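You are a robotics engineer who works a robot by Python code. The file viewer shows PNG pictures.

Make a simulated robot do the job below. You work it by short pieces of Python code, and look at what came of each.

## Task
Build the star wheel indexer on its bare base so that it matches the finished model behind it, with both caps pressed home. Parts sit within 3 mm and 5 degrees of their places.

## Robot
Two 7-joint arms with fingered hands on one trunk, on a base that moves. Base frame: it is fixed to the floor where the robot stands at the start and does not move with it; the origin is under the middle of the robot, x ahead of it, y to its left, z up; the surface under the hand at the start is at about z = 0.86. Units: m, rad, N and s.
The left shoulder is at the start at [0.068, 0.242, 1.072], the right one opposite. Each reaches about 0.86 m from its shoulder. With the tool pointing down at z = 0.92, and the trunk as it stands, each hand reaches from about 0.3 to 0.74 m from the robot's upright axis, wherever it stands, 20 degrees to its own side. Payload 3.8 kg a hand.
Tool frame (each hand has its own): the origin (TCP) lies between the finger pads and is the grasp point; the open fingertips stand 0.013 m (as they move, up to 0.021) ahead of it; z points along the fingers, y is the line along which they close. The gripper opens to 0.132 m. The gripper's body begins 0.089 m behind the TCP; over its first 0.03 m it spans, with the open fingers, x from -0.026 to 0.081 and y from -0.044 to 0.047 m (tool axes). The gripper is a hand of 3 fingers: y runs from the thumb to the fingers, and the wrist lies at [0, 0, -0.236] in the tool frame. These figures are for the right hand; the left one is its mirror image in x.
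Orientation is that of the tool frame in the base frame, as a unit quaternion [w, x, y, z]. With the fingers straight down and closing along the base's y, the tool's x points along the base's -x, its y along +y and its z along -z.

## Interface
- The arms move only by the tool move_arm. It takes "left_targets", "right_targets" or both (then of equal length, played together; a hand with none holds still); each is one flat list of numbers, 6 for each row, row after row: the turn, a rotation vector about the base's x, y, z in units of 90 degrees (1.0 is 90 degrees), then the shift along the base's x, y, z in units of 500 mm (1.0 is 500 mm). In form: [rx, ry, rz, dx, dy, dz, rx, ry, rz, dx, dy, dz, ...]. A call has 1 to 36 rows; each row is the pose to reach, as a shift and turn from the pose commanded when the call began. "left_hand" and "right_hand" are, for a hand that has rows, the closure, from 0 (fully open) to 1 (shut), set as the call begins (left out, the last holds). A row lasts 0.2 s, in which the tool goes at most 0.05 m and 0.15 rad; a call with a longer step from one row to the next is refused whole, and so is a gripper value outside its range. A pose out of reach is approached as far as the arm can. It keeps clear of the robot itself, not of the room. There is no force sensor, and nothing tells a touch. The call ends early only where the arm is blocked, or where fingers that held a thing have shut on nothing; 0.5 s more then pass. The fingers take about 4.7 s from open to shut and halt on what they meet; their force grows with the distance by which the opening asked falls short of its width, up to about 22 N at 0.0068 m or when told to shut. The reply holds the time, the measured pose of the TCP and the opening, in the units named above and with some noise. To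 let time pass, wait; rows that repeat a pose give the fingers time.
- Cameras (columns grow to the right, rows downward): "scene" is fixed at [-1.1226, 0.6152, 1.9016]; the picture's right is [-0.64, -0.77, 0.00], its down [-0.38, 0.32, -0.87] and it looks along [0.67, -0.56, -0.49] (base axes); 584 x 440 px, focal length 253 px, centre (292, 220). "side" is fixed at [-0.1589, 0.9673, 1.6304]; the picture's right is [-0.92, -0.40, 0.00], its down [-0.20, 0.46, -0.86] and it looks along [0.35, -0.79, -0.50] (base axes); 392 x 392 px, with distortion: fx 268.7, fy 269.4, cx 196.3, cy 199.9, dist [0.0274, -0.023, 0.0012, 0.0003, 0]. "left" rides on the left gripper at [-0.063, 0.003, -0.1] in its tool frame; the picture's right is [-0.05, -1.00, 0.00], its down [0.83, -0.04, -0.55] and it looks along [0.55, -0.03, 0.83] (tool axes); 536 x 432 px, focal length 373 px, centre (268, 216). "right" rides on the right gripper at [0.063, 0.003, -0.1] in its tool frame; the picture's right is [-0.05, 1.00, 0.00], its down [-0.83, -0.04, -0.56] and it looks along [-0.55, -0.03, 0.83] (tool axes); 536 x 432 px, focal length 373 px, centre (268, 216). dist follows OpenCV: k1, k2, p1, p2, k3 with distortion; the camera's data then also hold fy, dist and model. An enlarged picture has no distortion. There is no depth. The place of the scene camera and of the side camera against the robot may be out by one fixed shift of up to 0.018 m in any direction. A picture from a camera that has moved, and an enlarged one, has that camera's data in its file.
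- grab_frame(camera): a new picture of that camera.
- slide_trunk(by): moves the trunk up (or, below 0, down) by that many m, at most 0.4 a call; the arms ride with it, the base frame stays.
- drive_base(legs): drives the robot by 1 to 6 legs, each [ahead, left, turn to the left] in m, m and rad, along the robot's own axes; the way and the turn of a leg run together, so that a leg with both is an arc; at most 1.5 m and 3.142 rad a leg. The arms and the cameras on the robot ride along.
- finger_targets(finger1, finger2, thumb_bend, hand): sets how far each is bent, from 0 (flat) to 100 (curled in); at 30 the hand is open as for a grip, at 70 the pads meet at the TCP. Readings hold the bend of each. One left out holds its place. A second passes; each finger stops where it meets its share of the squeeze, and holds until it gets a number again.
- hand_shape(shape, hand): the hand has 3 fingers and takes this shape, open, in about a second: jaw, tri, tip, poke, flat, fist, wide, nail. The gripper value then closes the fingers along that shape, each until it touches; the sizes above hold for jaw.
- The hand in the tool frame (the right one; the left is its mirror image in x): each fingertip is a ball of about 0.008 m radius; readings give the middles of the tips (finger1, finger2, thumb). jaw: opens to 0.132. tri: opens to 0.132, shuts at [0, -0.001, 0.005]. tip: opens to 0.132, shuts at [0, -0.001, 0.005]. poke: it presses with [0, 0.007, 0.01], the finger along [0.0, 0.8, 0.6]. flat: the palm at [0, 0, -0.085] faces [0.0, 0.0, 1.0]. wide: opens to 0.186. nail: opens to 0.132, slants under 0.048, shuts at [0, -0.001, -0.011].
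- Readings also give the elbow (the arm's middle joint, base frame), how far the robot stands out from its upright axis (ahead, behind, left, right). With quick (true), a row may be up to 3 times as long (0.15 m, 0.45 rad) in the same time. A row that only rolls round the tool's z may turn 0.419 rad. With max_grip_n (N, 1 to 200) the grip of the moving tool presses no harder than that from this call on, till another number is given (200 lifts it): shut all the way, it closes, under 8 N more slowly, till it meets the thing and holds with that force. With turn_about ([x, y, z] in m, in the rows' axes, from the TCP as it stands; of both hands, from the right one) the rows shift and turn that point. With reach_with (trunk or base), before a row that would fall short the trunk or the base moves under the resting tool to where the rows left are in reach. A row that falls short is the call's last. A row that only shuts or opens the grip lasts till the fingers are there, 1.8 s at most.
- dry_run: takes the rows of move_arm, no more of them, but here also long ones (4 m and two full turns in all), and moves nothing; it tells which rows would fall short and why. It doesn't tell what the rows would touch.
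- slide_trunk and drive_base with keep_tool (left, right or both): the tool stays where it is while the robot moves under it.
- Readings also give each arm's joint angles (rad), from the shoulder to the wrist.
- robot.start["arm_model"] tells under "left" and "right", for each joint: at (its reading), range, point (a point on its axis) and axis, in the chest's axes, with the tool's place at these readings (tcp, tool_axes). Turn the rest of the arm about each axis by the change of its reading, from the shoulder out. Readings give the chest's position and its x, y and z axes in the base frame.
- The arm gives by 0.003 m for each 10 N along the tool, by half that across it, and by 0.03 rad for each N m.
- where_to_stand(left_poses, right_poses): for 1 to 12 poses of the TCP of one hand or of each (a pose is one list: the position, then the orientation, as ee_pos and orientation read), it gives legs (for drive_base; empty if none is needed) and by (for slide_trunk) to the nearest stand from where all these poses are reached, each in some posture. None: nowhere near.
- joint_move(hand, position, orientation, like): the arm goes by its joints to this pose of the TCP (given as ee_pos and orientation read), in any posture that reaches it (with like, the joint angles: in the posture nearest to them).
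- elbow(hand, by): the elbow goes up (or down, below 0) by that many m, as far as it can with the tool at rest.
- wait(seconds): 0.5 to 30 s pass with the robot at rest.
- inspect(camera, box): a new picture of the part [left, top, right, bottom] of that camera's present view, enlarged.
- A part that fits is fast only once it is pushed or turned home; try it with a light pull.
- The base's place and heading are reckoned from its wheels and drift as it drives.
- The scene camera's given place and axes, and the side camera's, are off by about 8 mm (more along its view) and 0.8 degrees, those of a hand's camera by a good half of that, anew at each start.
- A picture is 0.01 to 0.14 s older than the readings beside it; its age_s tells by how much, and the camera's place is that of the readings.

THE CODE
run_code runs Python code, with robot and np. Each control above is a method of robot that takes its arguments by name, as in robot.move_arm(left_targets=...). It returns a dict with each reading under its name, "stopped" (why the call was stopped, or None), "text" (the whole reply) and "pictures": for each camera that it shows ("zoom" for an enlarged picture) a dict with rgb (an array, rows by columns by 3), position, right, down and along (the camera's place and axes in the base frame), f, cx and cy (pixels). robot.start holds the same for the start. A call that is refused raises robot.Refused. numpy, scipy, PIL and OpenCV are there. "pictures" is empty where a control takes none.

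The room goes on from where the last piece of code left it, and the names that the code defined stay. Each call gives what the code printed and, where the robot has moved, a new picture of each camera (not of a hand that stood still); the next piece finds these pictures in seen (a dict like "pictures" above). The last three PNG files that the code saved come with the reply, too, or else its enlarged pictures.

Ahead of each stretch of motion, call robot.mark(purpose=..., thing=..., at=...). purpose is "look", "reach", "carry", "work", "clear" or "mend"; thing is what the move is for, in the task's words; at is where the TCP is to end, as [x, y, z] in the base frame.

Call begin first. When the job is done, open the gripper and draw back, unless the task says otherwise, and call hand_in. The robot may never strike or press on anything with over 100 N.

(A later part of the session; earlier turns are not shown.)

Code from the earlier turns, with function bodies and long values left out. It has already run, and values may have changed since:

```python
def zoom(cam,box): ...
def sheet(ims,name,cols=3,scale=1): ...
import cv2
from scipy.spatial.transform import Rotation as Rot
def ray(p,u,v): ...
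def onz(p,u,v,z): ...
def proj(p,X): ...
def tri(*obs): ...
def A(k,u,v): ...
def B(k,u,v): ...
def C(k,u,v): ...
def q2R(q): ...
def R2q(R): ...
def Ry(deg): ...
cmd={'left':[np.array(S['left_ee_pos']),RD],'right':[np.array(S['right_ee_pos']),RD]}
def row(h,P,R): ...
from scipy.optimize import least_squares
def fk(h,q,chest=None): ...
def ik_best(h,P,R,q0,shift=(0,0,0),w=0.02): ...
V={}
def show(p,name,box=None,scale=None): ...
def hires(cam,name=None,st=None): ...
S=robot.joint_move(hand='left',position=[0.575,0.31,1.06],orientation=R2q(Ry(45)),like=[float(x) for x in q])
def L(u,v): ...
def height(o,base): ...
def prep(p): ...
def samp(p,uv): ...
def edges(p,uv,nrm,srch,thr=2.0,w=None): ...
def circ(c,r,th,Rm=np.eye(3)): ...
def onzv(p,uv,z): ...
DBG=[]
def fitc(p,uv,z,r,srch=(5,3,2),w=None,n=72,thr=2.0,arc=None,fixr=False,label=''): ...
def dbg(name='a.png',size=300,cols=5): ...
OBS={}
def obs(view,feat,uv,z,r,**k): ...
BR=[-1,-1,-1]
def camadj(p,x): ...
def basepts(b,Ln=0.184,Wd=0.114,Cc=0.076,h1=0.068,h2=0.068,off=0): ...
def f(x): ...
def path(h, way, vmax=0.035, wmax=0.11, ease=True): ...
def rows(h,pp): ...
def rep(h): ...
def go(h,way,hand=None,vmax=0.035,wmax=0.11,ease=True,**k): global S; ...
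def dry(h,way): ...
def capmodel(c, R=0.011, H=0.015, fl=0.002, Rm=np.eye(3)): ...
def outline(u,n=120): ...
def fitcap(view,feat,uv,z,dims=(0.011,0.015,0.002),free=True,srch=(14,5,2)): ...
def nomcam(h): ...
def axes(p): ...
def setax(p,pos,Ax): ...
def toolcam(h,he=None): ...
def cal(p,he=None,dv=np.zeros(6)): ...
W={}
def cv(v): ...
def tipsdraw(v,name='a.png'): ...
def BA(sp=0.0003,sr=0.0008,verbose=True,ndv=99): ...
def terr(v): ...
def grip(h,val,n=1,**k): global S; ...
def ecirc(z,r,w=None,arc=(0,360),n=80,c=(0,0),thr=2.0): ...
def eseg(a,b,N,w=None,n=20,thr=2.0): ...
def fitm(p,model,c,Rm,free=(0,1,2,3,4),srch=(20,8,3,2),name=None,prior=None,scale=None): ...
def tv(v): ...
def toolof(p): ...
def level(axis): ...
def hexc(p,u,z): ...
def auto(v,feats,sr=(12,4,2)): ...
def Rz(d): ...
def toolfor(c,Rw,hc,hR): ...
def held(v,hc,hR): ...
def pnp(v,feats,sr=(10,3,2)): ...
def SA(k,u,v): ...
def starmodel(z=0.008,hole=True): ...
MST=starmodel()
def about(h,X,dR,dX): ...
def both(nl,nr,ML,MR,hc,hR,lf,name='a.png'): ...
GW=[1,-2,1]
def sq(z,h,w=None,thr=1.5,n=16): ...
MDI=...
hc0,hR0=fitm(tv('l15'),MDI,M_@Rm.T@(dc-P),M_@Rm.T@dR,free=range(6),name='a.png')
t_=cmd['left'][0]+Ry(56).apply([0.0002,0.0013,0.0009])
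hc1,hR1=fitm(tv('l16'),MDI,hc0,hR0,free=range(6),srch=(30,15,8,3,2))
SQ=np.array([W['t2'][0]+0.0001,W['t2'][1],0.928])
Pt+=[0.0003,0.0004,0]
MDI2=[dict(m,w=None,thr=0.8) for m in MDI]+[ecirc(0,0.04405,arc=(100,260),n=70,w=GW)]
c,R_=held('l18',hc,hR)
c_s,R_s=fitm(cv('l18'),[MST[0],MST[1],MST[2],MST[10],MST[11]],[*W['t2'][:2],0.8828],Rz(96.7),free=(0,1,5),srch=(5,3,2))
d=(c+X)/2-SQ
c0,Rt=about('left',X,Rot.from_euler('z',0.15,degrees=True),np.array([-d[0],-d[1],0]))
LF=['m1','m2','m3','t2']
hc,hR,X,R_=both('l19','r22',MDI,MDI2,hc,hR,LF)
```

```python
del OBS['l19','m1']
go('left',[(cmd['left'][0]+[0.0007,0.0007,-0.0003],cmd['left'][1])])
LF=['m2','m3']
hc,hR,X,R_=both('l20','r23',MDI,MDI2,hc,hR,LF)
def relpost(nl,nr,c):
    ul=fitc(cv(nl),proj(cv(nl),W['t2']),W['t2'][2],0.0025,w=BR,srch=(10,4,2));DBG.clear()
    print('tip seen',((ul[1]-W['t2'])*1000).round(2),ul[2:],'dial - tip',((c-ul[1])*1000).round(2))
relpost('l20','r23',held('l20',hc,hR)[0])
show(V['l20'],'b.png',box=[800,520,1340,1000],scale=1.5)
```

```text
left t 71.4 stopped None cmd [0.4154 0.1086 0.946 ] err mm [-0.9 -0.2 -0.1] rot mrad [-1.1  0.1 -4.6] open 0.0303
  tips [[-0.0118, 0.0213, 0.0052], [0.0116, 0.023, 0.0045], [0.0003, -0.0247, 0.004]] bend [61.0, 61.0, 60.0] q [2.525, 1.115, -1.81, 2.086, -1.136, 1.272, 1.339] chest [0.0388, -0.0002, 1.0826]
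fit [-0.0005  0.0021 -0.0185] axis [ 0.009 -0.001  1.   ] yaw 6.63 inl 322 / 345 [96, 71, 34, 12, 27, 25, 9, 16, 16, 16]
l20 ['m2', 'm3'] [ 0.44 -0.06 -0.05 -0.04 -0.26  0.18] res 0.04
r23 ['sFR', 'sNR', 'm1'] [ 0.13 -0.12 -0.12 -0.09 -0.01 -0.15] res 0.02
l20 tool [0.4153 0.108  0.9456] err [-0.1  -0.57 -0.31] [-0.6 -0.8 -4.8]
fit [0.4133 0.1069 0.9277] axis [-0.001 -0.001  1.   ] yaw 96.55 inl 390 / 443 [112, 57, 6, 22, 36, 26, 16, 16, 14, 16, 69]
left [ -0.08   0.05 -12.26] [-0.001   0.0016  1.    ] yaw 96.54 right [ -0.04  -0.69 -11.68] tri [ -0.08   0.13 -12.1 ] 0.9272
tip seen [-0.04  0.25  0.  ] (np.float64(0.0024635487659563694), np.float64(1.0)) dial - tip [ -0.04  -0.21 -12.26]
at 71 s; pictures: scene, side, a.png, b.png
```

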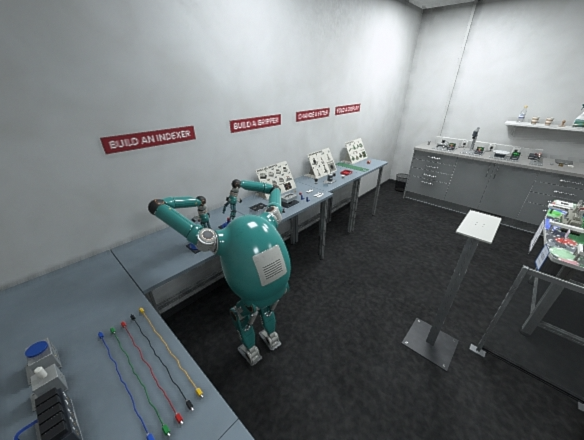

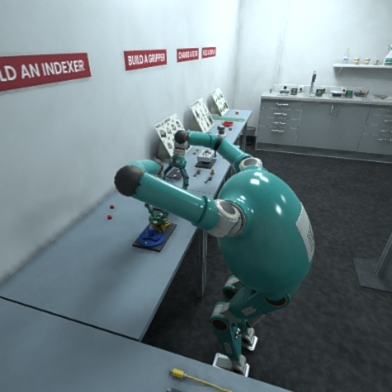

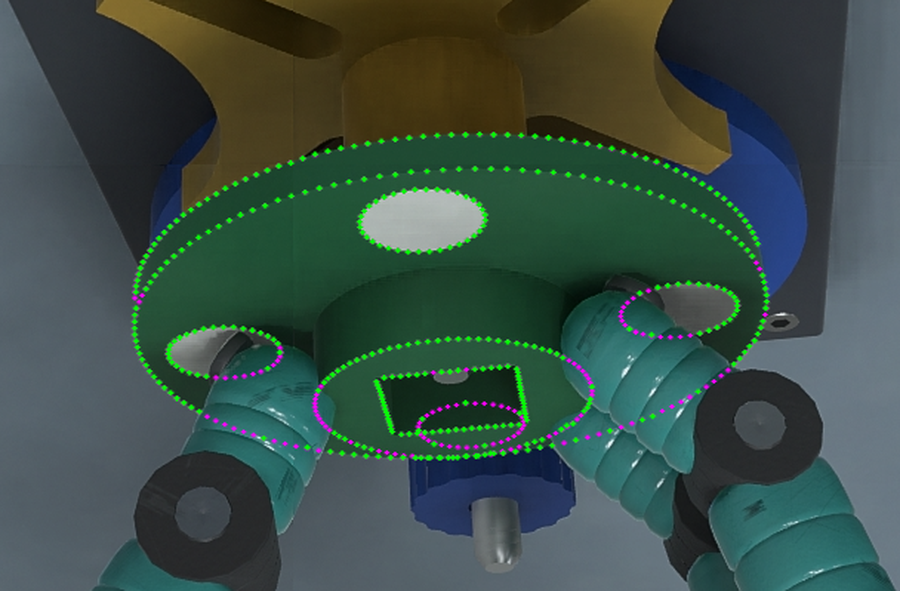

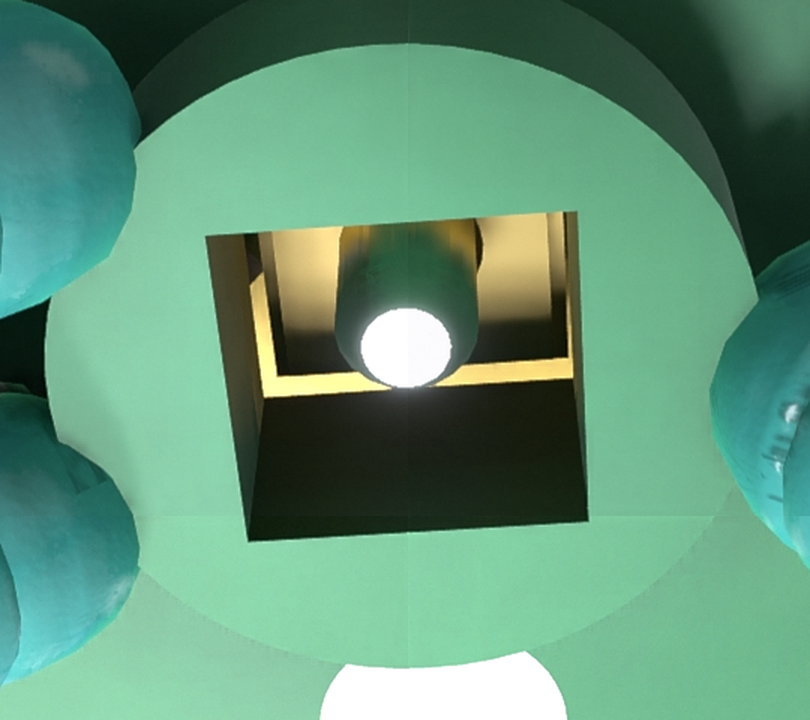

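```python
c0=cmd['left'][0]+[0.00025,0.0003,0];Rt=cmd['left'][1]
go('left',[(c0+[0,0,-0.0003],Rt),(c0+[0,0,-0.0055],Rt)],vmax=0.002)
hc,hR,X,R_=both('l21','r24',MDI,MDI2,hc,hR,LF)
c_m,R_m=fitm(cv('r0'),MDI2[:6],[*W['mt2'][:2],0.911],Rz(6.5),free=(0,1,2,5),srch=(12,5,3,2));print('model dial',c_m,W['mt2'])
show(V['l21'],'b.png',box=[800,520,1340,1000],scale=1.5)
```

```text
left t 72.5 stopped None cmd [0.4157 0.1089 0.9405] err mm [-0.2 -0.1  4.1] rot mrad [-2.5 -1.3 -3.2] open 0.0302
  tips [[-0.0118, 0.0213, 0.0052], [0.0116, 0.023, 0.0045], [0.0003, -0.0247, 0.004]] bend [62.0, 61.0, 60.0] q [2.52, 1.117, -1.81, 2.086, -1.141, 1.271, 1.337] chest [0.038, -0.0008, 1.0825]
fit [-0.0004  0.002  -0.0181] axis [ 0.005 -0.     1.   ] yaw 6.73 inl 320 / 344 [97, 69, 33, 12, 28, 23, 10, 16, 16, 16]
l21 ['m2', 'm3'] [ 0.53  0.19 -0.3   0.01 -0.78 -0.06] res 0.09
r24 ['sFR', 'sNR', 'm1'] [ 0.17 -0.05 -0.03 -0.08 -0.17  0.01] res 0.01
l21 tool [0.4161 0.1088 0.9442] err [ 0.36 -0.12  3.79] [-1.8 -2.3 -4.1]
fit [0.4143 0.1079 0.9266] axis [-0.004 -0.002  1.   ] yaw 96.69 inl 387 / 448 [115, 51, 4, 25, 36, 24, 16, 16, 15, 16, 69]
left [  0.77   0.88 -13.24] [-0.0038 -0.0011  1.    ] yaw 96.68 right [  0.94   0.26 -12.78] tri [  0.85   0.94 -13.14] 0.9262
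fit [ 0.4211 -0.1171  0.9131] axis [0. 0. 1.] yaw 6.56 inl 300 / 310 [101, 78, 36, 36, 15, 34]
model dial [ 0.4211 -0.1171  0.9131] [ 0.4212 -0.1174  0.9393]
at 73 s; pictures: scene, side, a.png, b.png
```

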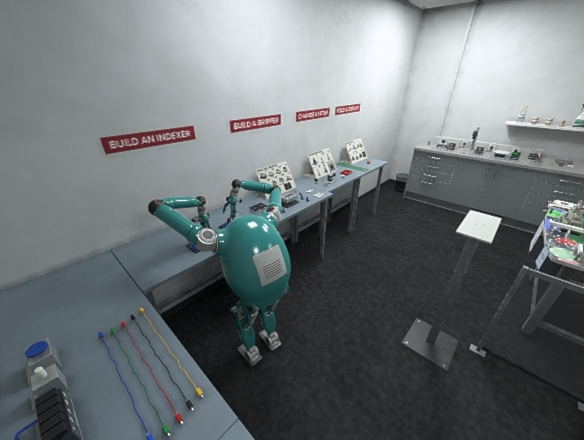

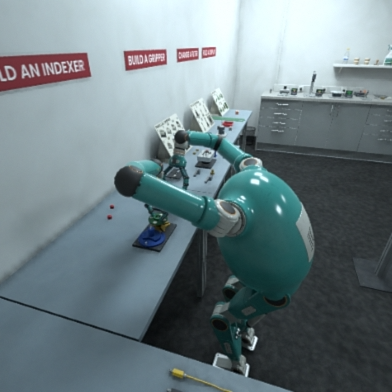

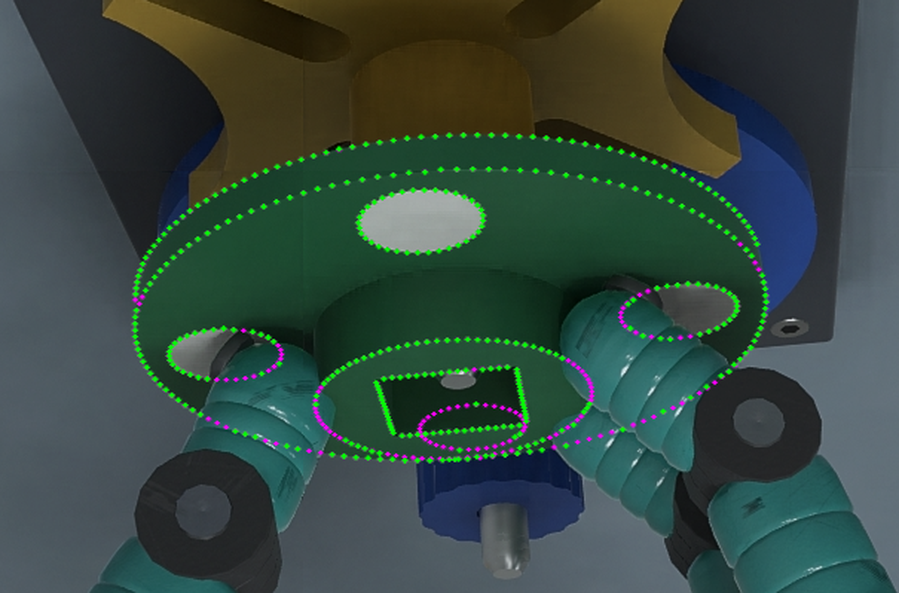

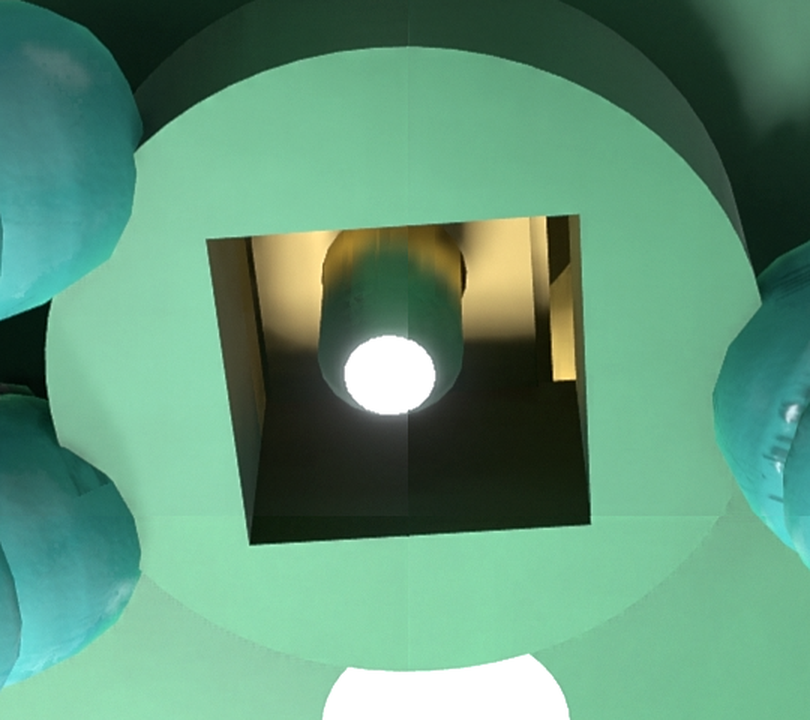

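```python
robot.mark(purpose='mend',thing='green dial',at=[0.415,0.108,0.931])
c0=cmd['left'][0].copy()
go('left',[(c0+[-0.0002,-0.0002,0.003],Rt),(c0+[-0.0010,-0.0009,0.003],Rt)],vmax=0.0012,ease=False)
hc,hR,X,R_=both('l22','r25',MDI,MDI2,hc,hR,LF)
relpost('l22','r25',held('l22',hc,hR)[0])
show(V['l22'],'b.png',box=[800,520,1340,1000],scale=1.5)
```

```text
left t 73.6 stopped None cmd [0.4147 0.108  0.9435] err mm [0.4 1.1 1.3] rot mrad [-2.5 -1.3 -4.7] open 0.0302
  tips [[-0.0118, 0.0213, 0.0052], [0.0116, 0.023, 0.0045], [0.0003, -0.0247, 0.004]] bend [62.0, 61.0, 60.0] q [2.522, 1.119, -1.808, 2.087, -1.14, 1.271, 1.339] chest [0.0385, -0.0009, 1.0823]
fit [-0.0005  0.002  -0.0182] axis [ 0.008 -0.     1.   ] yaw 6.67 inl 313 / 346 [97, 67, 30, 12, 27, 22, 10, 16, 16, 16]
l22 ['m2', 'm3'] [ 0.48  0.19 -0.28  0.09 -0.52  0.1 ] res 0.06
r25 ['sFR', 'sNR', 'm1'] [ 0.1  -0.1  -0.13 -0.09 -0.02 -0.12] res 0.01
l22 tool [0.4156 0.109  0.9444] err [0.92 1.07 0.98] [-1.2 -2.1 -4.6]
fit [0.4139 0.108  0.9266] axis [-0.004  0.     1.   ] yaw 96.56 inl 403 / 460 [115, 59, 9, 19, 36, 32, 16, 16, 15, 16, 70]
left [  0.36   1.09 -13.15] [-0.0036  0.0012  1.    ] yaw 96.59 right [  0.52   0.44 -12.72] tri [  0.42   1.13 -13.08] 0.9263
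tip seen [-0.14  0.09  0.  ] (np.float64(0.0024705604940350383), np.float64(1.0)) dial - tip [  0.49   1.   -13.15]
at 74 s; pictures: scene, side, a.png, b.png
```

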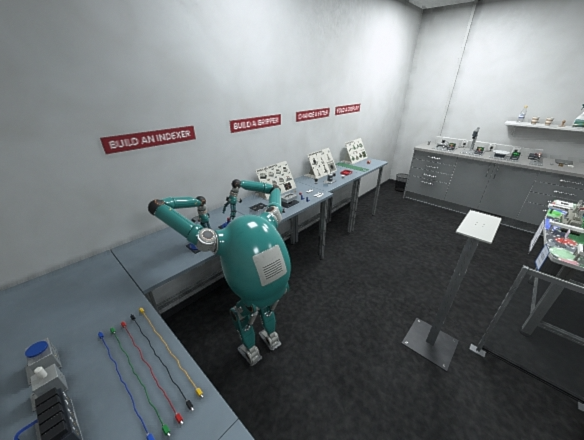

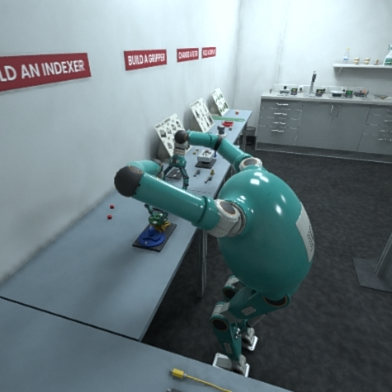

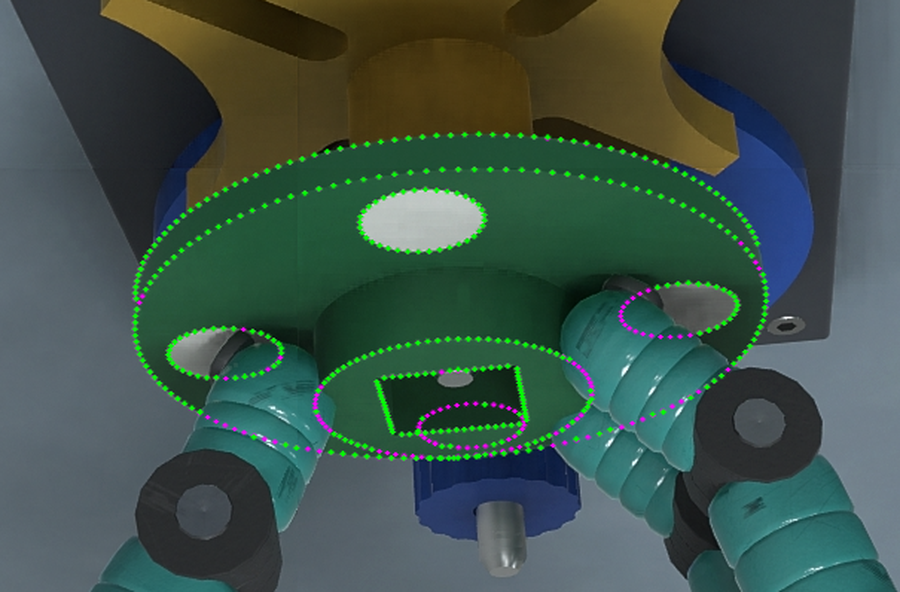

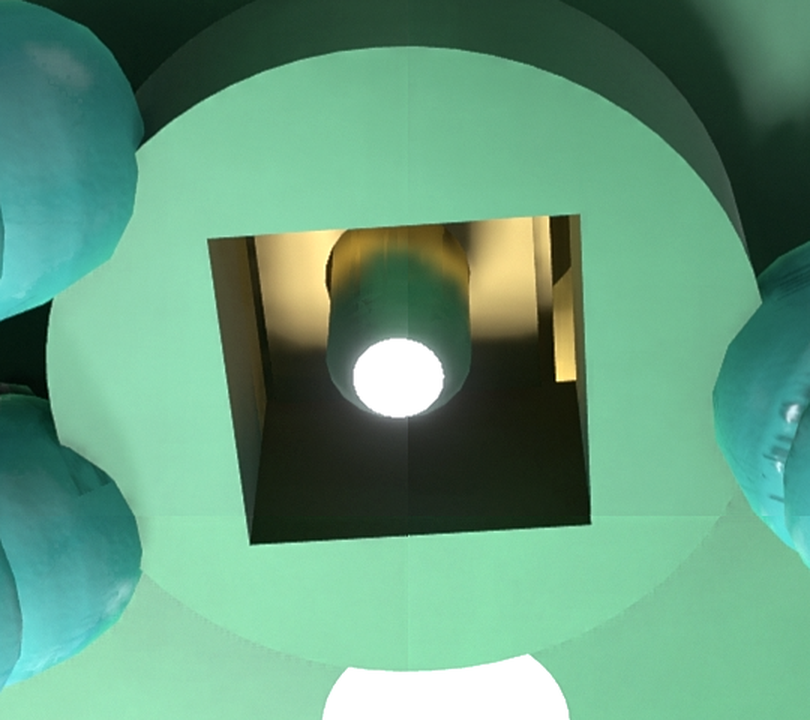

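```python
c0=cmd['left'][0].copy()
go('left',[(c0+[-0.0007,-0.0011,0.0])+0*c0 if False else (c0+[-0.0007,-0.0011,0.0],Rt)],vmax=0.0007,ease=False)
hc,hR,X,R_=both('l23','r26',MDI,MDI2,hc,hR,LF)
relpost('l23','r26',held('l23',hc,hR)[0])
show(V['l23'],'b.png',box=[800,520,1340,1000],scale=1.5)
```

```text
left t 74.1 stopped None cmd [0.414  0.1069 0.9435] err mm [0.5 1.5 1.6] rot mrad [-2.5 -1.3 -3.2] open 0.0302
  tips [[-0.0118, 0.0213, 0.0052], [0.0119, 0.0222, 0.0049], [0.0003, -0.0247, 0.004]] bend [62.0, 61.0, 60.0] q [2.522, 1.115, -1.808, 2.087, -1.14, 1.272, 1.342] chest [0.0385, -0.0008, 1.0824]
fit [-0.0004  0.002  -0.0182] axis [0.006 0.    1.   ] yaw 6.69 inl 315 / 345 [96, 68, 29, 15, 28, 21, 10, 16, 16, 16]
l23 ['m2', 'm3'] [ 0.59  0.81 -0.42  0.21 -0.82  0.29] res 0.11
r26 ['sFR', 'sNR', 'm1'] [ 0.08 -0.11 -0.06 -0.05 -0.09 -0.03] res 0.02
l23 tool [0.4156 0.1089 0.9445] err [1.65 1.98 1.05] [-0.5 -1.8 -4.3]
fit [0.4138 0.1079 0.9266] axis [-0.004 -0.002  1.   ] yaw 96.65 inl 388 / 447 [117, 50, 2, 22, 36, 28, 16, 16, 16, 16, 69]
left [  0.39   0.96 -13.05] [-0.0038 -0.0013  1.    ] yaw 96.63 right [  0.48   0.3  -12.72] tri [  0.43   0.95 -13.06] 0.9263
tip seen [-0.05  0.04  0.  ] (np.float64(0.0024781699162178088), np.float64(1.0)) dial - tip [  0.44   0.92 -13.05]
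at 74 s; pictures: scene, side, a.png, b.png
```

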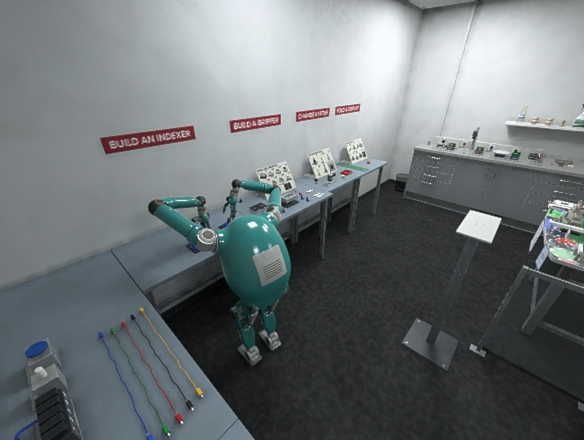

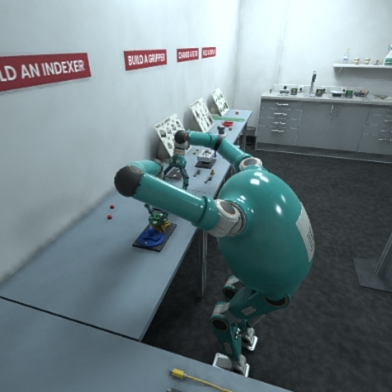

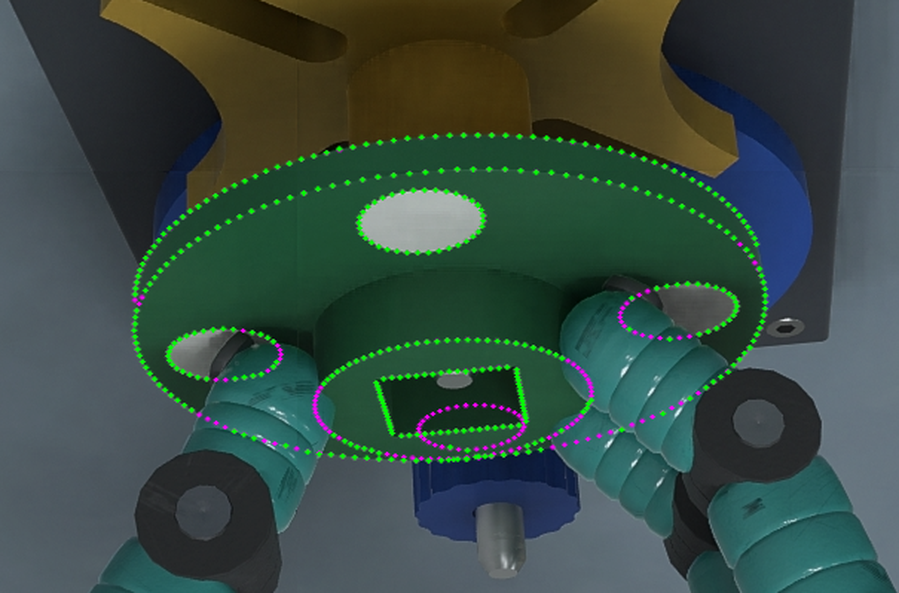

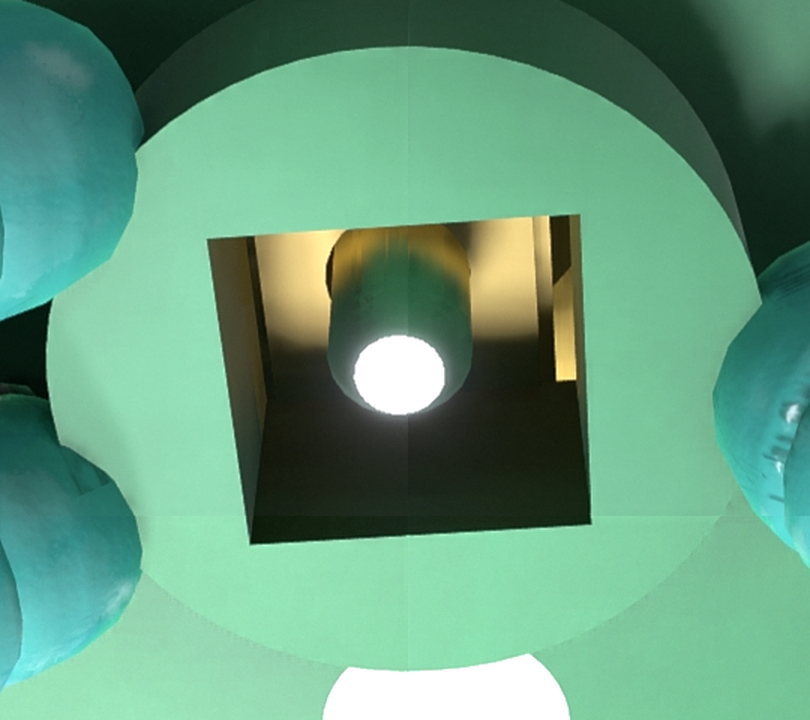

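```python
def seq(h,pp,**k):
    global S
    S=robot.move_arm(**{h+'_targets':rows(h,pp)},**k);cmd[h]=[np.array(pp[-1][0],float),pp[-1][1]];rep(h)
    if S['stopped']: print(S['text'])
seq('left',[(np.array([0.4148,0.1078,0.9452]),Rt)]*4)
hc,hR,X,R_=both('l24','r27',MDI,MDI2,hc,hR,LF)
relpost('l24','r27',held('l24',hc,hR)[0])
show(V['l24'],'b.png',box=[800,520,1340,1000],scale=1.5)
```

```text
left t 75.0 stopped None cmd [0.4148 0.1078 0.9452] err mm [0.  0.4 0.1] rot mrad [-2.5 -1.3 -4.7] open 0.0305
  tips [[-0.0118, 0.0213, 0.0052], [0.0121, 0.0236, 0.0051], [0.0003, -0.0247, 0.004]] bend [61.0, 61.0, 60.0] q [2.522, 1.115, -1.806, 2.086, -1.14, 1.272, 1.34] chest [0.0385, -0.0008, 1.0823]
fit [-0.0005  0.0021 -0.0184] axis [ 0.01  -0.004  1.   ] yaw 6.69 inl 324 / 347 [97, 72, 35, 11, 27, 24, 10, 16, 16, 16]
l24 ['m2', 'm3'] [ 0.48  0.53 -0.45  0.3  -0.5   0.27] res 0.08
r27 ['sFR', 'sNR', 'm1'] [ 0.08 -0.15 -0.11 -0.09 -0.03 -0.09] res 0.01
l24 tool [0.4158 0.1084 0.9447] err [ 0.99  0.57 -0.52] [-0.4 -1.1 -5.2]
fit [0.4137 0.1073 0.9266] axis [0.    0.002 1.   ] yaw 96.61 inl 397 / 451 [110, 58, 9, 21, 36, 30, 16, 16, 16, 16, 69]
left [  0.39   0.41 -13.09] [0.001  0.0026 1.    ] yaw 96.58 right [  0.39  -0.29 -12.73] tri [  0.38   0.41 -13.1 ] 0.9262
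tip seen [0.01 0.13 0.  ] (np.float64(0.0024794916409711537), np.float64(1.0)) dial - tip [  0.38   0.28 -13.09]
at 75 s; pictures: scene, side, a.png, b.png
```

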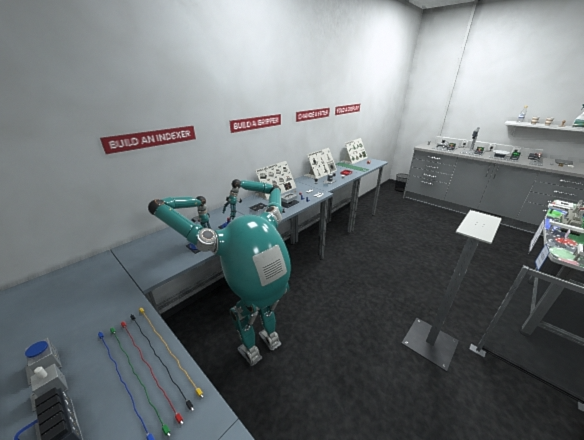

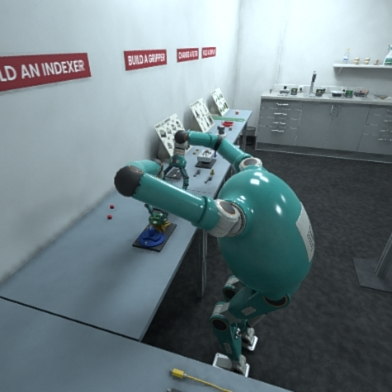

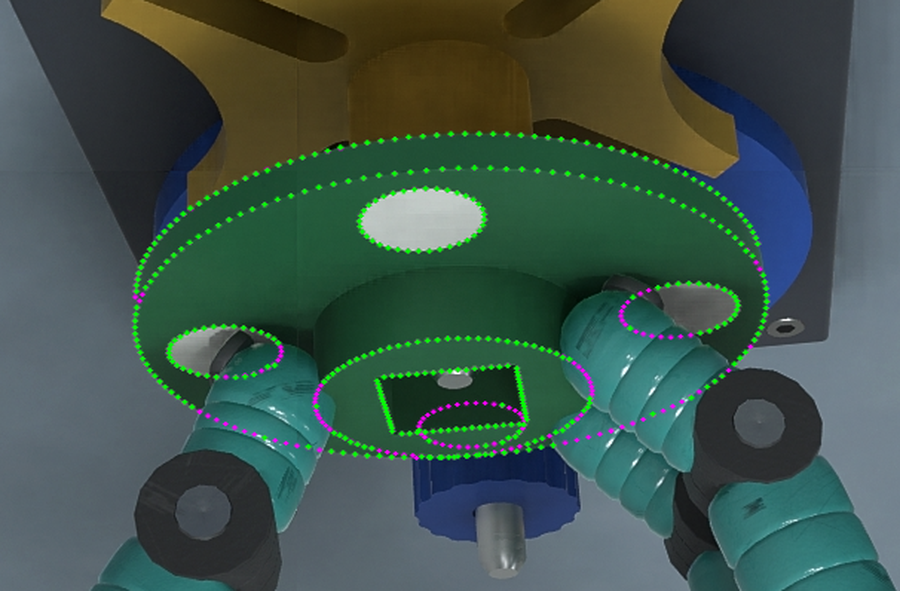

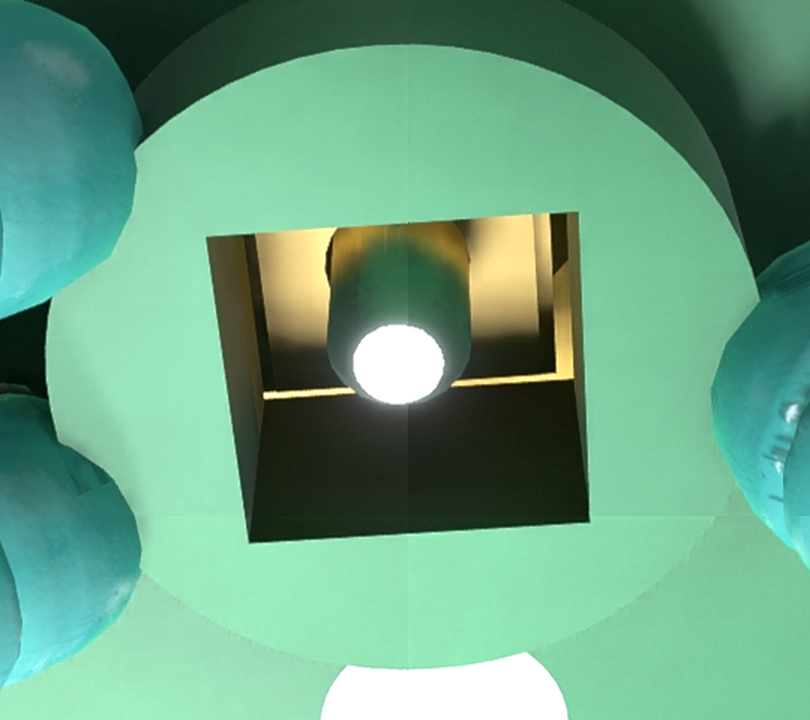

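```python
robot.mark(purpose='carry',thing='green dial',at=[0.414,0.108,0.931])
c0=cmd['left'][0]+[-0.0007,0,0]
seq('left',[(c0+[0,0,z],Rt) for z in (0.0001,0.0001,-0.0002,-0.0008,-0.0018,-0.0032)])
hc,hR,X,R_=both('l25','r28',MDI,MDI2,hc,hR,LF)
if X[2]<0.9245:
    go('left',[(cmd['left'][0]+[0,0,0.9127-X[2]],Rt)],vmax=0.0035)
    hc,hR,X,R_=both('l26','r29',MDI,MDI2,hc,hR,LF)
    show(V['l26'],'b.png',box=[800,520,1340,1000],scale=1.5)
else: show(V['l25'],'b.png',box=[800,520,1340,1000],scale=1.5)
```

```text
left t 76.6 stopped None cmd [0.4141 0.1078 0.942 ] err mm [-0.1  0.  -1.2] rot mrad [-2.5 -1.3 -3.2] open 0.0305
  tips [[-0.0118, 0.0213, 0.0052], [0.0121, 0.0236, 0.0051], [0.0003, -0.0247, 0.004]] bend [61.0, 61.0, 60.0] q [2.517, 1.114, -1.81, 2.094, -1.148, 1.265, 1.349] chest [0.0393, -0.001, 1.0832]
fit [-0.0005  0.002  -0.0185] axis [ 0.013 -0.001  1.   ] yaw 6.68 inl 317 / 344 [97, 70, 31, 11, 27, 23, 10, 16, 16, 16]
l25 ['m2', 'm3'] [-0.41  0.75  0.11 -0.32 -0.79 -0.43] res 0.12
r28 ['sFR', 'sNR', 'm1'] [ 0.07 -0.1  -0.06 -0.07 -0.01 -0.08] res 0.02
l25 tool [0.4144 0.1082 0.9412] err [ 0.26  0.4  -0.83] [-0.9 -1.8 -4.2]
fit [0.4126 0.1073 0.9233] axis [-0.003  0.003  1.   ] yaw 96.60 inl 395 / 455 [117, 52, 7, 21, 36, 29, 16, 16, 16, 16, 69]
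left [ -0.97   0.21 -16.67] [-0.0022  0.0053  1.    ] yaw 96.62 right [ -0.8   -0.31 -16.08] tri [ -0.9    0.34 -16.43] 0.9229
left t 77.9 stopped None cmd [0.4141 0.1078 0.9318] err mm [ 0.3  0.1 -0.6] rot mrad [-2.5 -1.3 -3.2] open 0.0304
  tips [[-0.0118, 0.0213, 0.0052], [0.0121, 0.0236, 0.0051], [0.0004, -0.0241, 0.0045]] bend [61.0, 61.0, 60.0] q [2.498, 1.108, -1.819, 2.101, -1.171, 1.246, 1.358] chest [0.0393, -0.001, 1.0833]
fit [-0.0004  0.0021 -0.0185] axis [0.    0.015 1.   ] yaw 6.57 inl 304 / 342 [97, 72, 33, 9, 27, 22, 15, 16, 11, 2]
l26 ['m2'] [ 0.18 -0.   -0.05  0.04 -0.05  0.13] res 0.02
r29 ['sFR', 'sNR', 'm1'] [ 0.11 -0.1  -0.09 -0.09 -0.05 -0.07] res 0.02
l26 tool [0.4145 0.1075 0.9306] err [ 0.37 -0.27 -1.24] [-0.1 -1.3 -4.1]
fit [0.4128 0.1074 0.9131] axis [-0.018 -0.008  1.   ] yaw 96.53 inl 374 / 447 [101, 60, 9, 24, 36, 25, 11, 16, 8, 16, 68]
left [ -0.94  -0.3  -27.28] [-0.018  -0.0076  0.9998] yaw 96.52 right [ -0.6   -0.16 -26.23] tri [ -0.78   0.15 -26.41] 0.9129
at 78 s; pictures: scene, left, side, a.png, b.png
```

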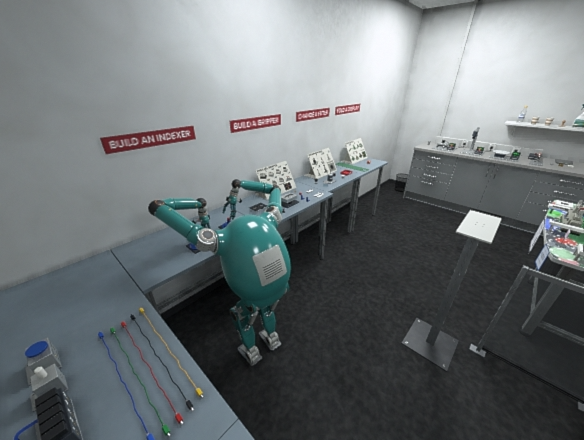

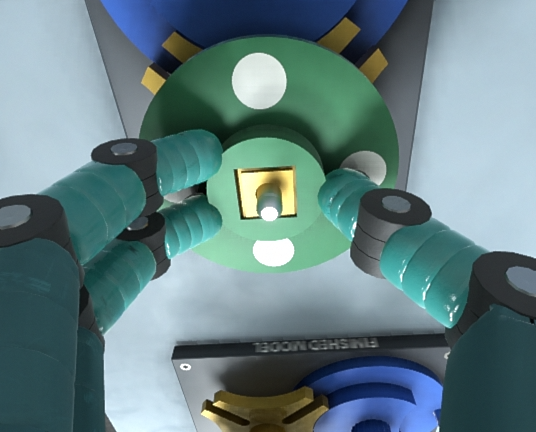

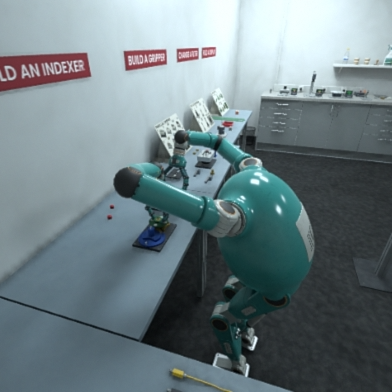

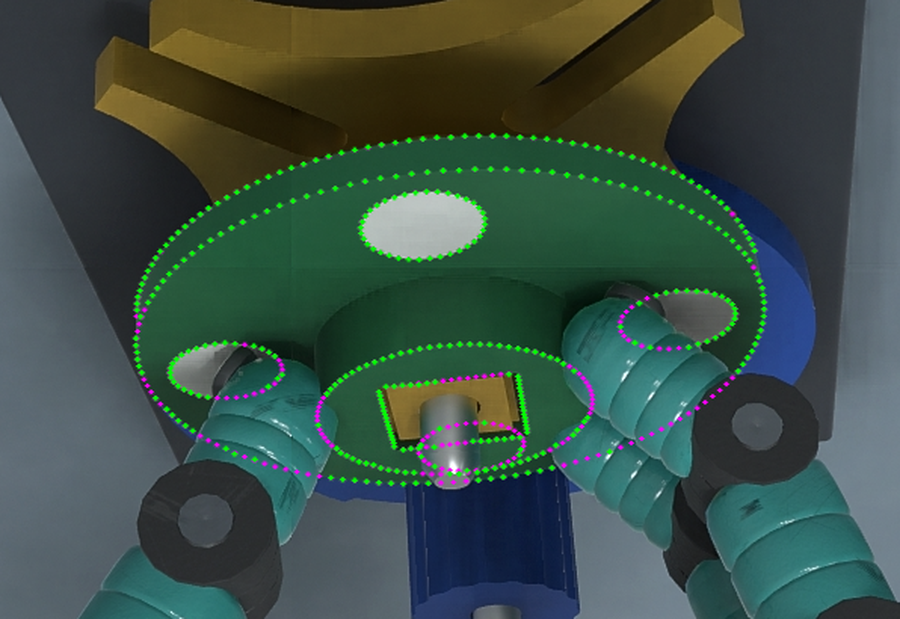

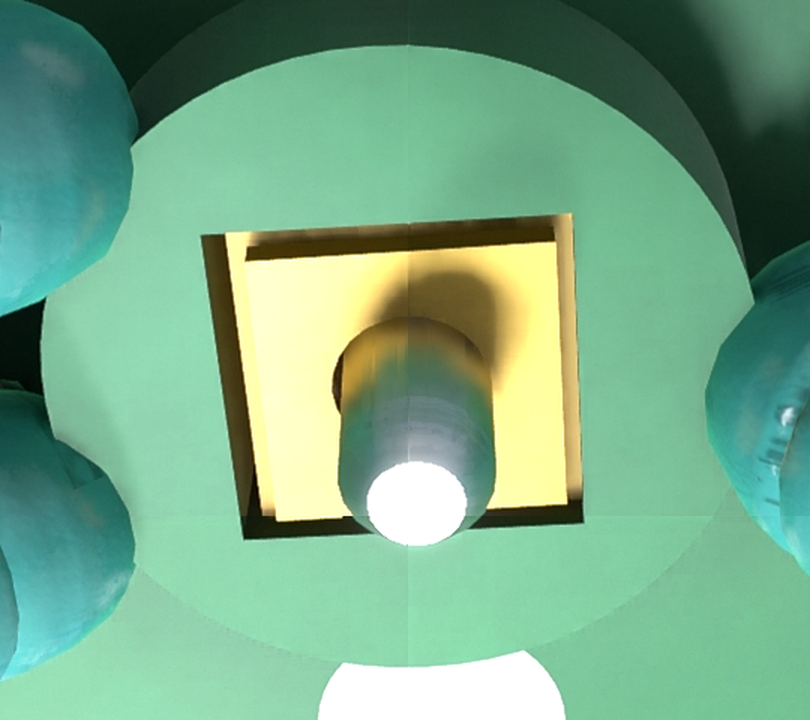

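```python
robot.mark(purpose='clear',thing='green dial',at=[0.4146,0.108,0.975])
seq('left',[(cmd['left'][0]+[0.0005,0,0],Rt)]*4,left_hand=0.62)
cB=W['capB']
for yw in (90,120,150):
    dry('left',[([0.415,0.108,0.97],Ry(90)),([0.5,0.11,0.97],Ry((90+yw)/2)),([cB[0],cB[1],0.925],Ry(yw)),([cB[0]+0.003,cB[1],0.875],Ry(yw)),([cB[0]+0.003,cB[1],0.91],Ry(yw)),([0.5,0.16,0.98],Ry(90)),([0.407,0.182,0.98],Ry(90)),([0.407,0.182,0.935],Ry(90))])
for dx in (0.005,0.01,0.015,0.02):
    dry('left',[([0.415,0.108,0.97],Ry(90)),([0.5,0.11,0.97],Ry(90)),([cB[0],cB[1],0.925],Ry(90)),([cB[0]+dx,cB[1],0.875],Ry(90))])
hires('right','r30');pnp('r30',['sFR','sNR','m1'])
fitm(cv('r30'),MDI2,X,R_,free=range(6),srch=(8,4,2),name='a.png')
```

```text
left t 79.8 stopped None cmd [0.4146 0.1078 0.9318] err mm [ 0.8 -0.3  0.2] rot mrad [-2.5 -1.3 -4.7] open 0.0509
  tips [[-0.0125, 0.0333, 0.0055], [0.012, 0.0344, 0.0048], [0.0005, -0.0335, 0.0041]] bend [55.0, 54.0, 55.0] q [2.498, 1.105, -1.817, 2.098, -1.169, 1.248, 1.358] chest [0.0392, -0.001, 1.0833]
every row is in reach
every row is in reach
left hand would fall short: row 5 (row 5: the arm is stretched; short by 0.012 m and 0.0 rad; another posture of the arm reaches the last pose; with reach_with the robot looks for a place from which the rows are in reach)
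every row is in reach
left hand would fall short: row 4 (row 4: the arm is stretched; short by 0.039 m and 0.0 rad; the last pose is in reach with the trunk moved by -0.05 m; with reach_with the robot looks for a place from which the rows are in reach)
left hand would fall short: row 4 (row 4: the arm is stretched; short by 0.044 m and 0.0 rad; no clear posture reaches the last pose from here; it does with the base 0.1 m ahead and 0.0 to the left; it does with the tool turned by [0.0, -0.262, 0.0] rad about the base axes; with reach_with the robot looks for a place from which the rows are in reach)
left hand would fall short: row 4 (row 4: the arm is stretched; short by 0.052 m and 0.0 rad; no clear posture reaches the last pose from here; it does with the base 0.1 m ahead and 0.0 to the left; it does with the tool turned by [0.0, -0.524, 0.0] rad about the base axes; with reach_with the robot looks for a place from which the rows are in reach)
r30 ['sFR', 'sNR', 'm1'] [ 0.09 -0.13 -0.05 -0.08 -0.04 -0.08] res 0.01
fit [0.4132 0.1071 0.9127] axis [-0.002  0.     1.   ] yaw 96.32 inl 372 / 437 [107, 85, 8, 21, 36, 21, 3, 6, 2, 16, 67]
at 80 s; pictures: scene, left, side, a.png
```

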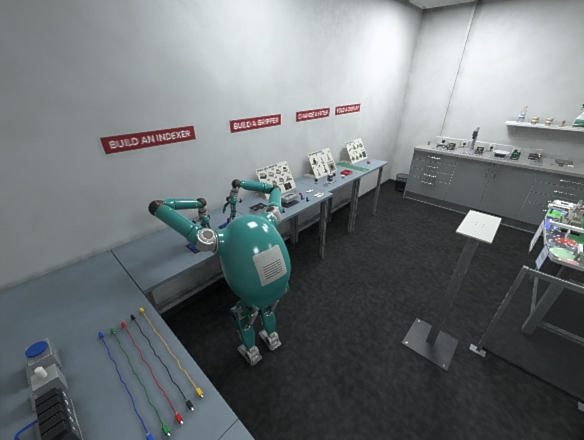

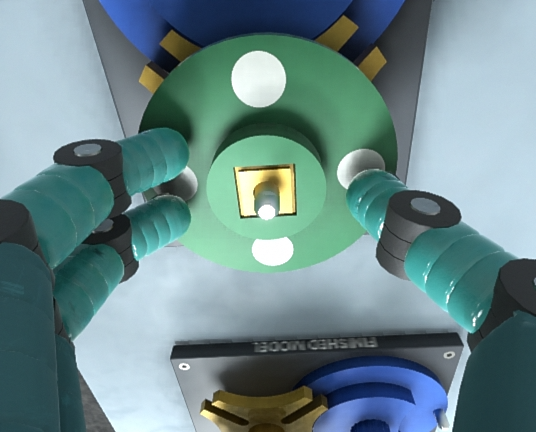

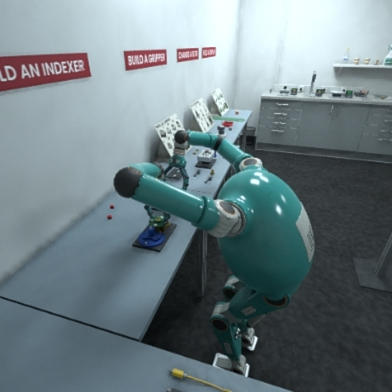

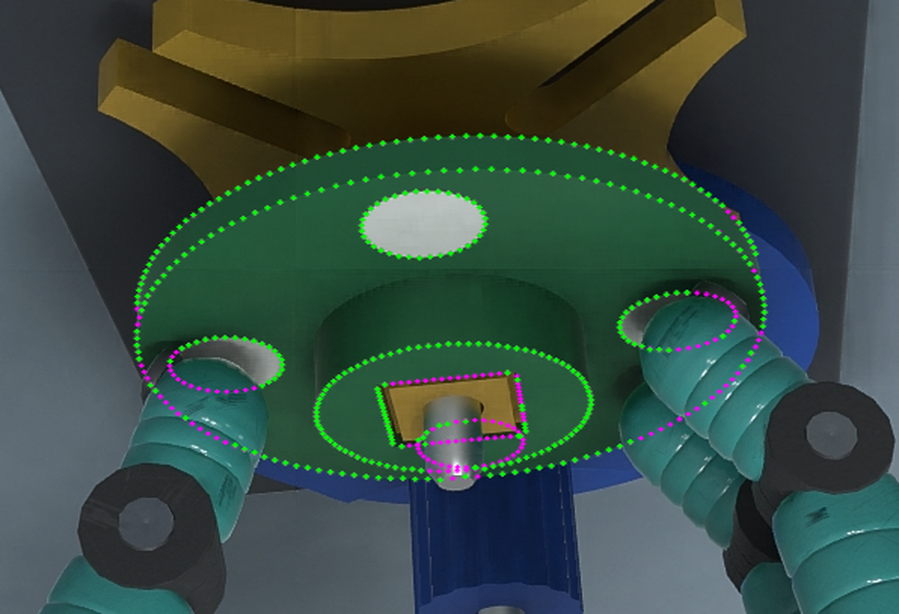

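```python
cA=W['capA']
PS=[[cA[0]+0.012,cA[1],0.875],[cA[0]+0.005,cA[1],0.92],[cB[0],cB[1],0.875],[0.407,0.182,0.94],[0.416,0.108,0.94]]
print(robot.where_to_stand(left_poses=[[float(x) for x in P]+R2q(Ry(90)) for P in PS])['text'])
for sh in ((0.072,-0.10,0),(0.075,-0.075,0),(0.08,-0.06,0)):
    print(sh)
    for P in PS:
        q,e,mg,el=ik_best('left',np.array(P),Ry(90),np.array(S['left_joint angles']),sh);print('  ',q.round(2),round(e,4),round(mg,2))
    q,e,mg,el=ik_best('right',*cmd['right'],np.array(S['right_joint angles']),sh);print(' R',q.round(2),round(e,4),round(mg,2))
# model caps: height of a cap that is pressed home
def fitcap3(p,c,Rm=np.eye(3),free=(0,1,2),srch=(14,5,2),name=None,dims=(0.011,0.0158,0.002),w=[-1,1,0.0]):
    x=np.zeros(6);free=list(free);c=np.array(c,float)
    M=lambda x:proj(p,capmodel(c+x[:3],*dims,Rm=Rot.from_rotvec(x[3:]).as_matrix()@Rm))
    for s in srch:
        u,nr=outline(M(x),160);e,ok,b=edges(p,u,nr,s,3,w)
        out=samp(p,e+5*nr);ok&=~((out[:,1]>out[:,0]*1.25)&(out[:,2]>out[:,1]*0.8)&(out[:,2]<out[:,1]*1.1))
        e,nr=e[ok],nr[ok]
        def f(y):
            xx=x.copy();xx[free]=y;return np.r_[(e*nr).sum(1)-(nr@M(xx).T).max(1),y/np.array([.02,.02,.02,.05,.05,.05])[free]]
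        y=least_squares(f,x[free],loss='soft_l1',f_scale=0.5,x_scale=1e-3).x
        sol=least_squares(f,y,loss='cauchy',f_scale=0.5,x_scale=1e-3);x[free]=sol.x
    inl=np.abs(sol.fun[:len(e)])<0.9;R2=Rot.from_rotvec(x[3:]).as_matrix()@Rm
    print('cap',c+x[:3],R2[:,2].round(3),'inl',inl.sum(),'/',len(e))
    if name:
        im=p['rgb'].copy();U=outline(M(x),80)[0]
        for q_ in U-0.5: cv2.circle(im,(int(q_[0]*16),int(q_[1]*16)),12,(255,0,255),-1,cv2.LINE_AA,4)
        for q_ in e[inl]-0.5: cv2.circle(im,(int(q_[0]*16),int(q_[1]*16)),12,(0,255,0),-1,cv2.LINE_AA,4)
        lo=np.maximum(U.min(0)-110,0);hi=np.minimum(U.max(0)+110,im.shape[1::-1]);show(im,name,box=[*lo,*hi],scale=min(3,750/max(hi-lo)))
    return c+x[:3],R2
for v in('r0','r2','r3'):
    V['tmp']=cv(v);fitcap('tmp','capB',OBS[v,'capB'],W['capB'][2]);del OBS['tmp','capB'],V['tmp']
DBG.clear()
fitcap3(cv('r0'),W['mt1']+[0,0,0.006]);fitcap3(cv('r0'),W['mt1']+[0,0,0.006],free=(2,))
fitcap3(cv('r0'),W['mt2']+[0,0,0.006],name='a.png');fitcap3(cv('r0'),W['mt2']+[0,0,0.006],free=(2,));print(W['mt1'],W['mt2'])
```

```text
legs: [[0.075, -0.075, 0.0], [0.0, 0.0, -0.524]]
by: -0.1
(0.072, -0.1, 0)
   [ 2.16  0.55 -1.88  0.59 -1.02  1.44  0.42] 0.0 0.55
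   [ 2.27  0.58 -1.99  0.64 -0.9   1.46  0.42] 0.0 0.55
   [ 2.19  0.99 -1.84  1.25 -1.17  1.32  0.62] 0.0 0.69
   [ 2.5   1.82 -1.84  2.45 -1.24  1.47  1.06] 0.0003 0.07
   [ 2.49  1.54 -1.78  2.43 -1.21  1.36  1.3 ] 0.0003 0.08
 R [ 1.91  0.87 -0.82  2.17  1.78 -1.49 -1.38] 0.0 0.35
(0.075, -0.075, 0)
   [ 2.17  0.5  -1.89  0.56 -1.    1.44  0.45] 0.0 0.52
   [ 2.28  0.53 -2.    0.62 -0.88  1.46  0.45] 0.0 0.54
   [ 2.2   0.95 -1.83  1.26 -1.17  1.31  0.67] 0.0 0.7
   [ 2.51  1.74 -1.82  2.47 -1.23  1.43  1.16] 0.0003 0.04
   [ 2.48  1.45 -1.74  2.43 -1.2   1.33  1.39] 0.0003 0.09
 R [ 1.86  0.94 -0.77  2.21  1.81 -1.51 -1.4 ] 0.0001 0.3
(0.08, -0.06, 0)
   [ 2.18  0.49 -1.87  0.59 -1.02  1.44  0.49] 0.0 0.55
   [ 2.29  0.52 -1.99  0.64 -0.88  1.46  0.49] 0.0 0.55
   [ 2.21  0.94 -1.83  1.28 -1.17  1.31  0.71] 0.0 0.7
   [ 2.51  1.69 -1.8   2.49 -1.22  1.41  1.22] 0.0004 0.02
   [ 2.48  1.4  -1.72  2.43 -1.19  1.32  1.45] 0.0003 0.08
 R [ 1.83  0.98 -0.73  2.25  1.84 -1.52 -1.4 ] 0.0001 0.26
tmp capB [0.6946 0.1179 0.8756] [10.9312 15.7945  2.0124] inl 0.99
tmp capB [0.6947 0.118  0.8756] [11.0097 15.814   2.0953] inl 0.99
tmp capB [0.6947 0.118  0.8756] [11.0452 15.767   2.1089] inl 1.0
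cap [ 0.4955 -0.1084  0.9459] [0. 0. 1.] inl 160 / 160
cap [ 0.496  -0.1088  0.9448] [0. 0. 1.] inl 160 / 160
cap [ 0.421  -0.1169  0.946 ] [0. 0. 1.] inl 149 / 154
cap [ 0.4212 -0.1174  0.9448] [0. 0. 1.] inl 142 / 157
[ 0.496  -0.1088  0.9393] [ 0.4212 -0.1174  0.9393]
at 80 s; pictures: scene, side, a.png
```

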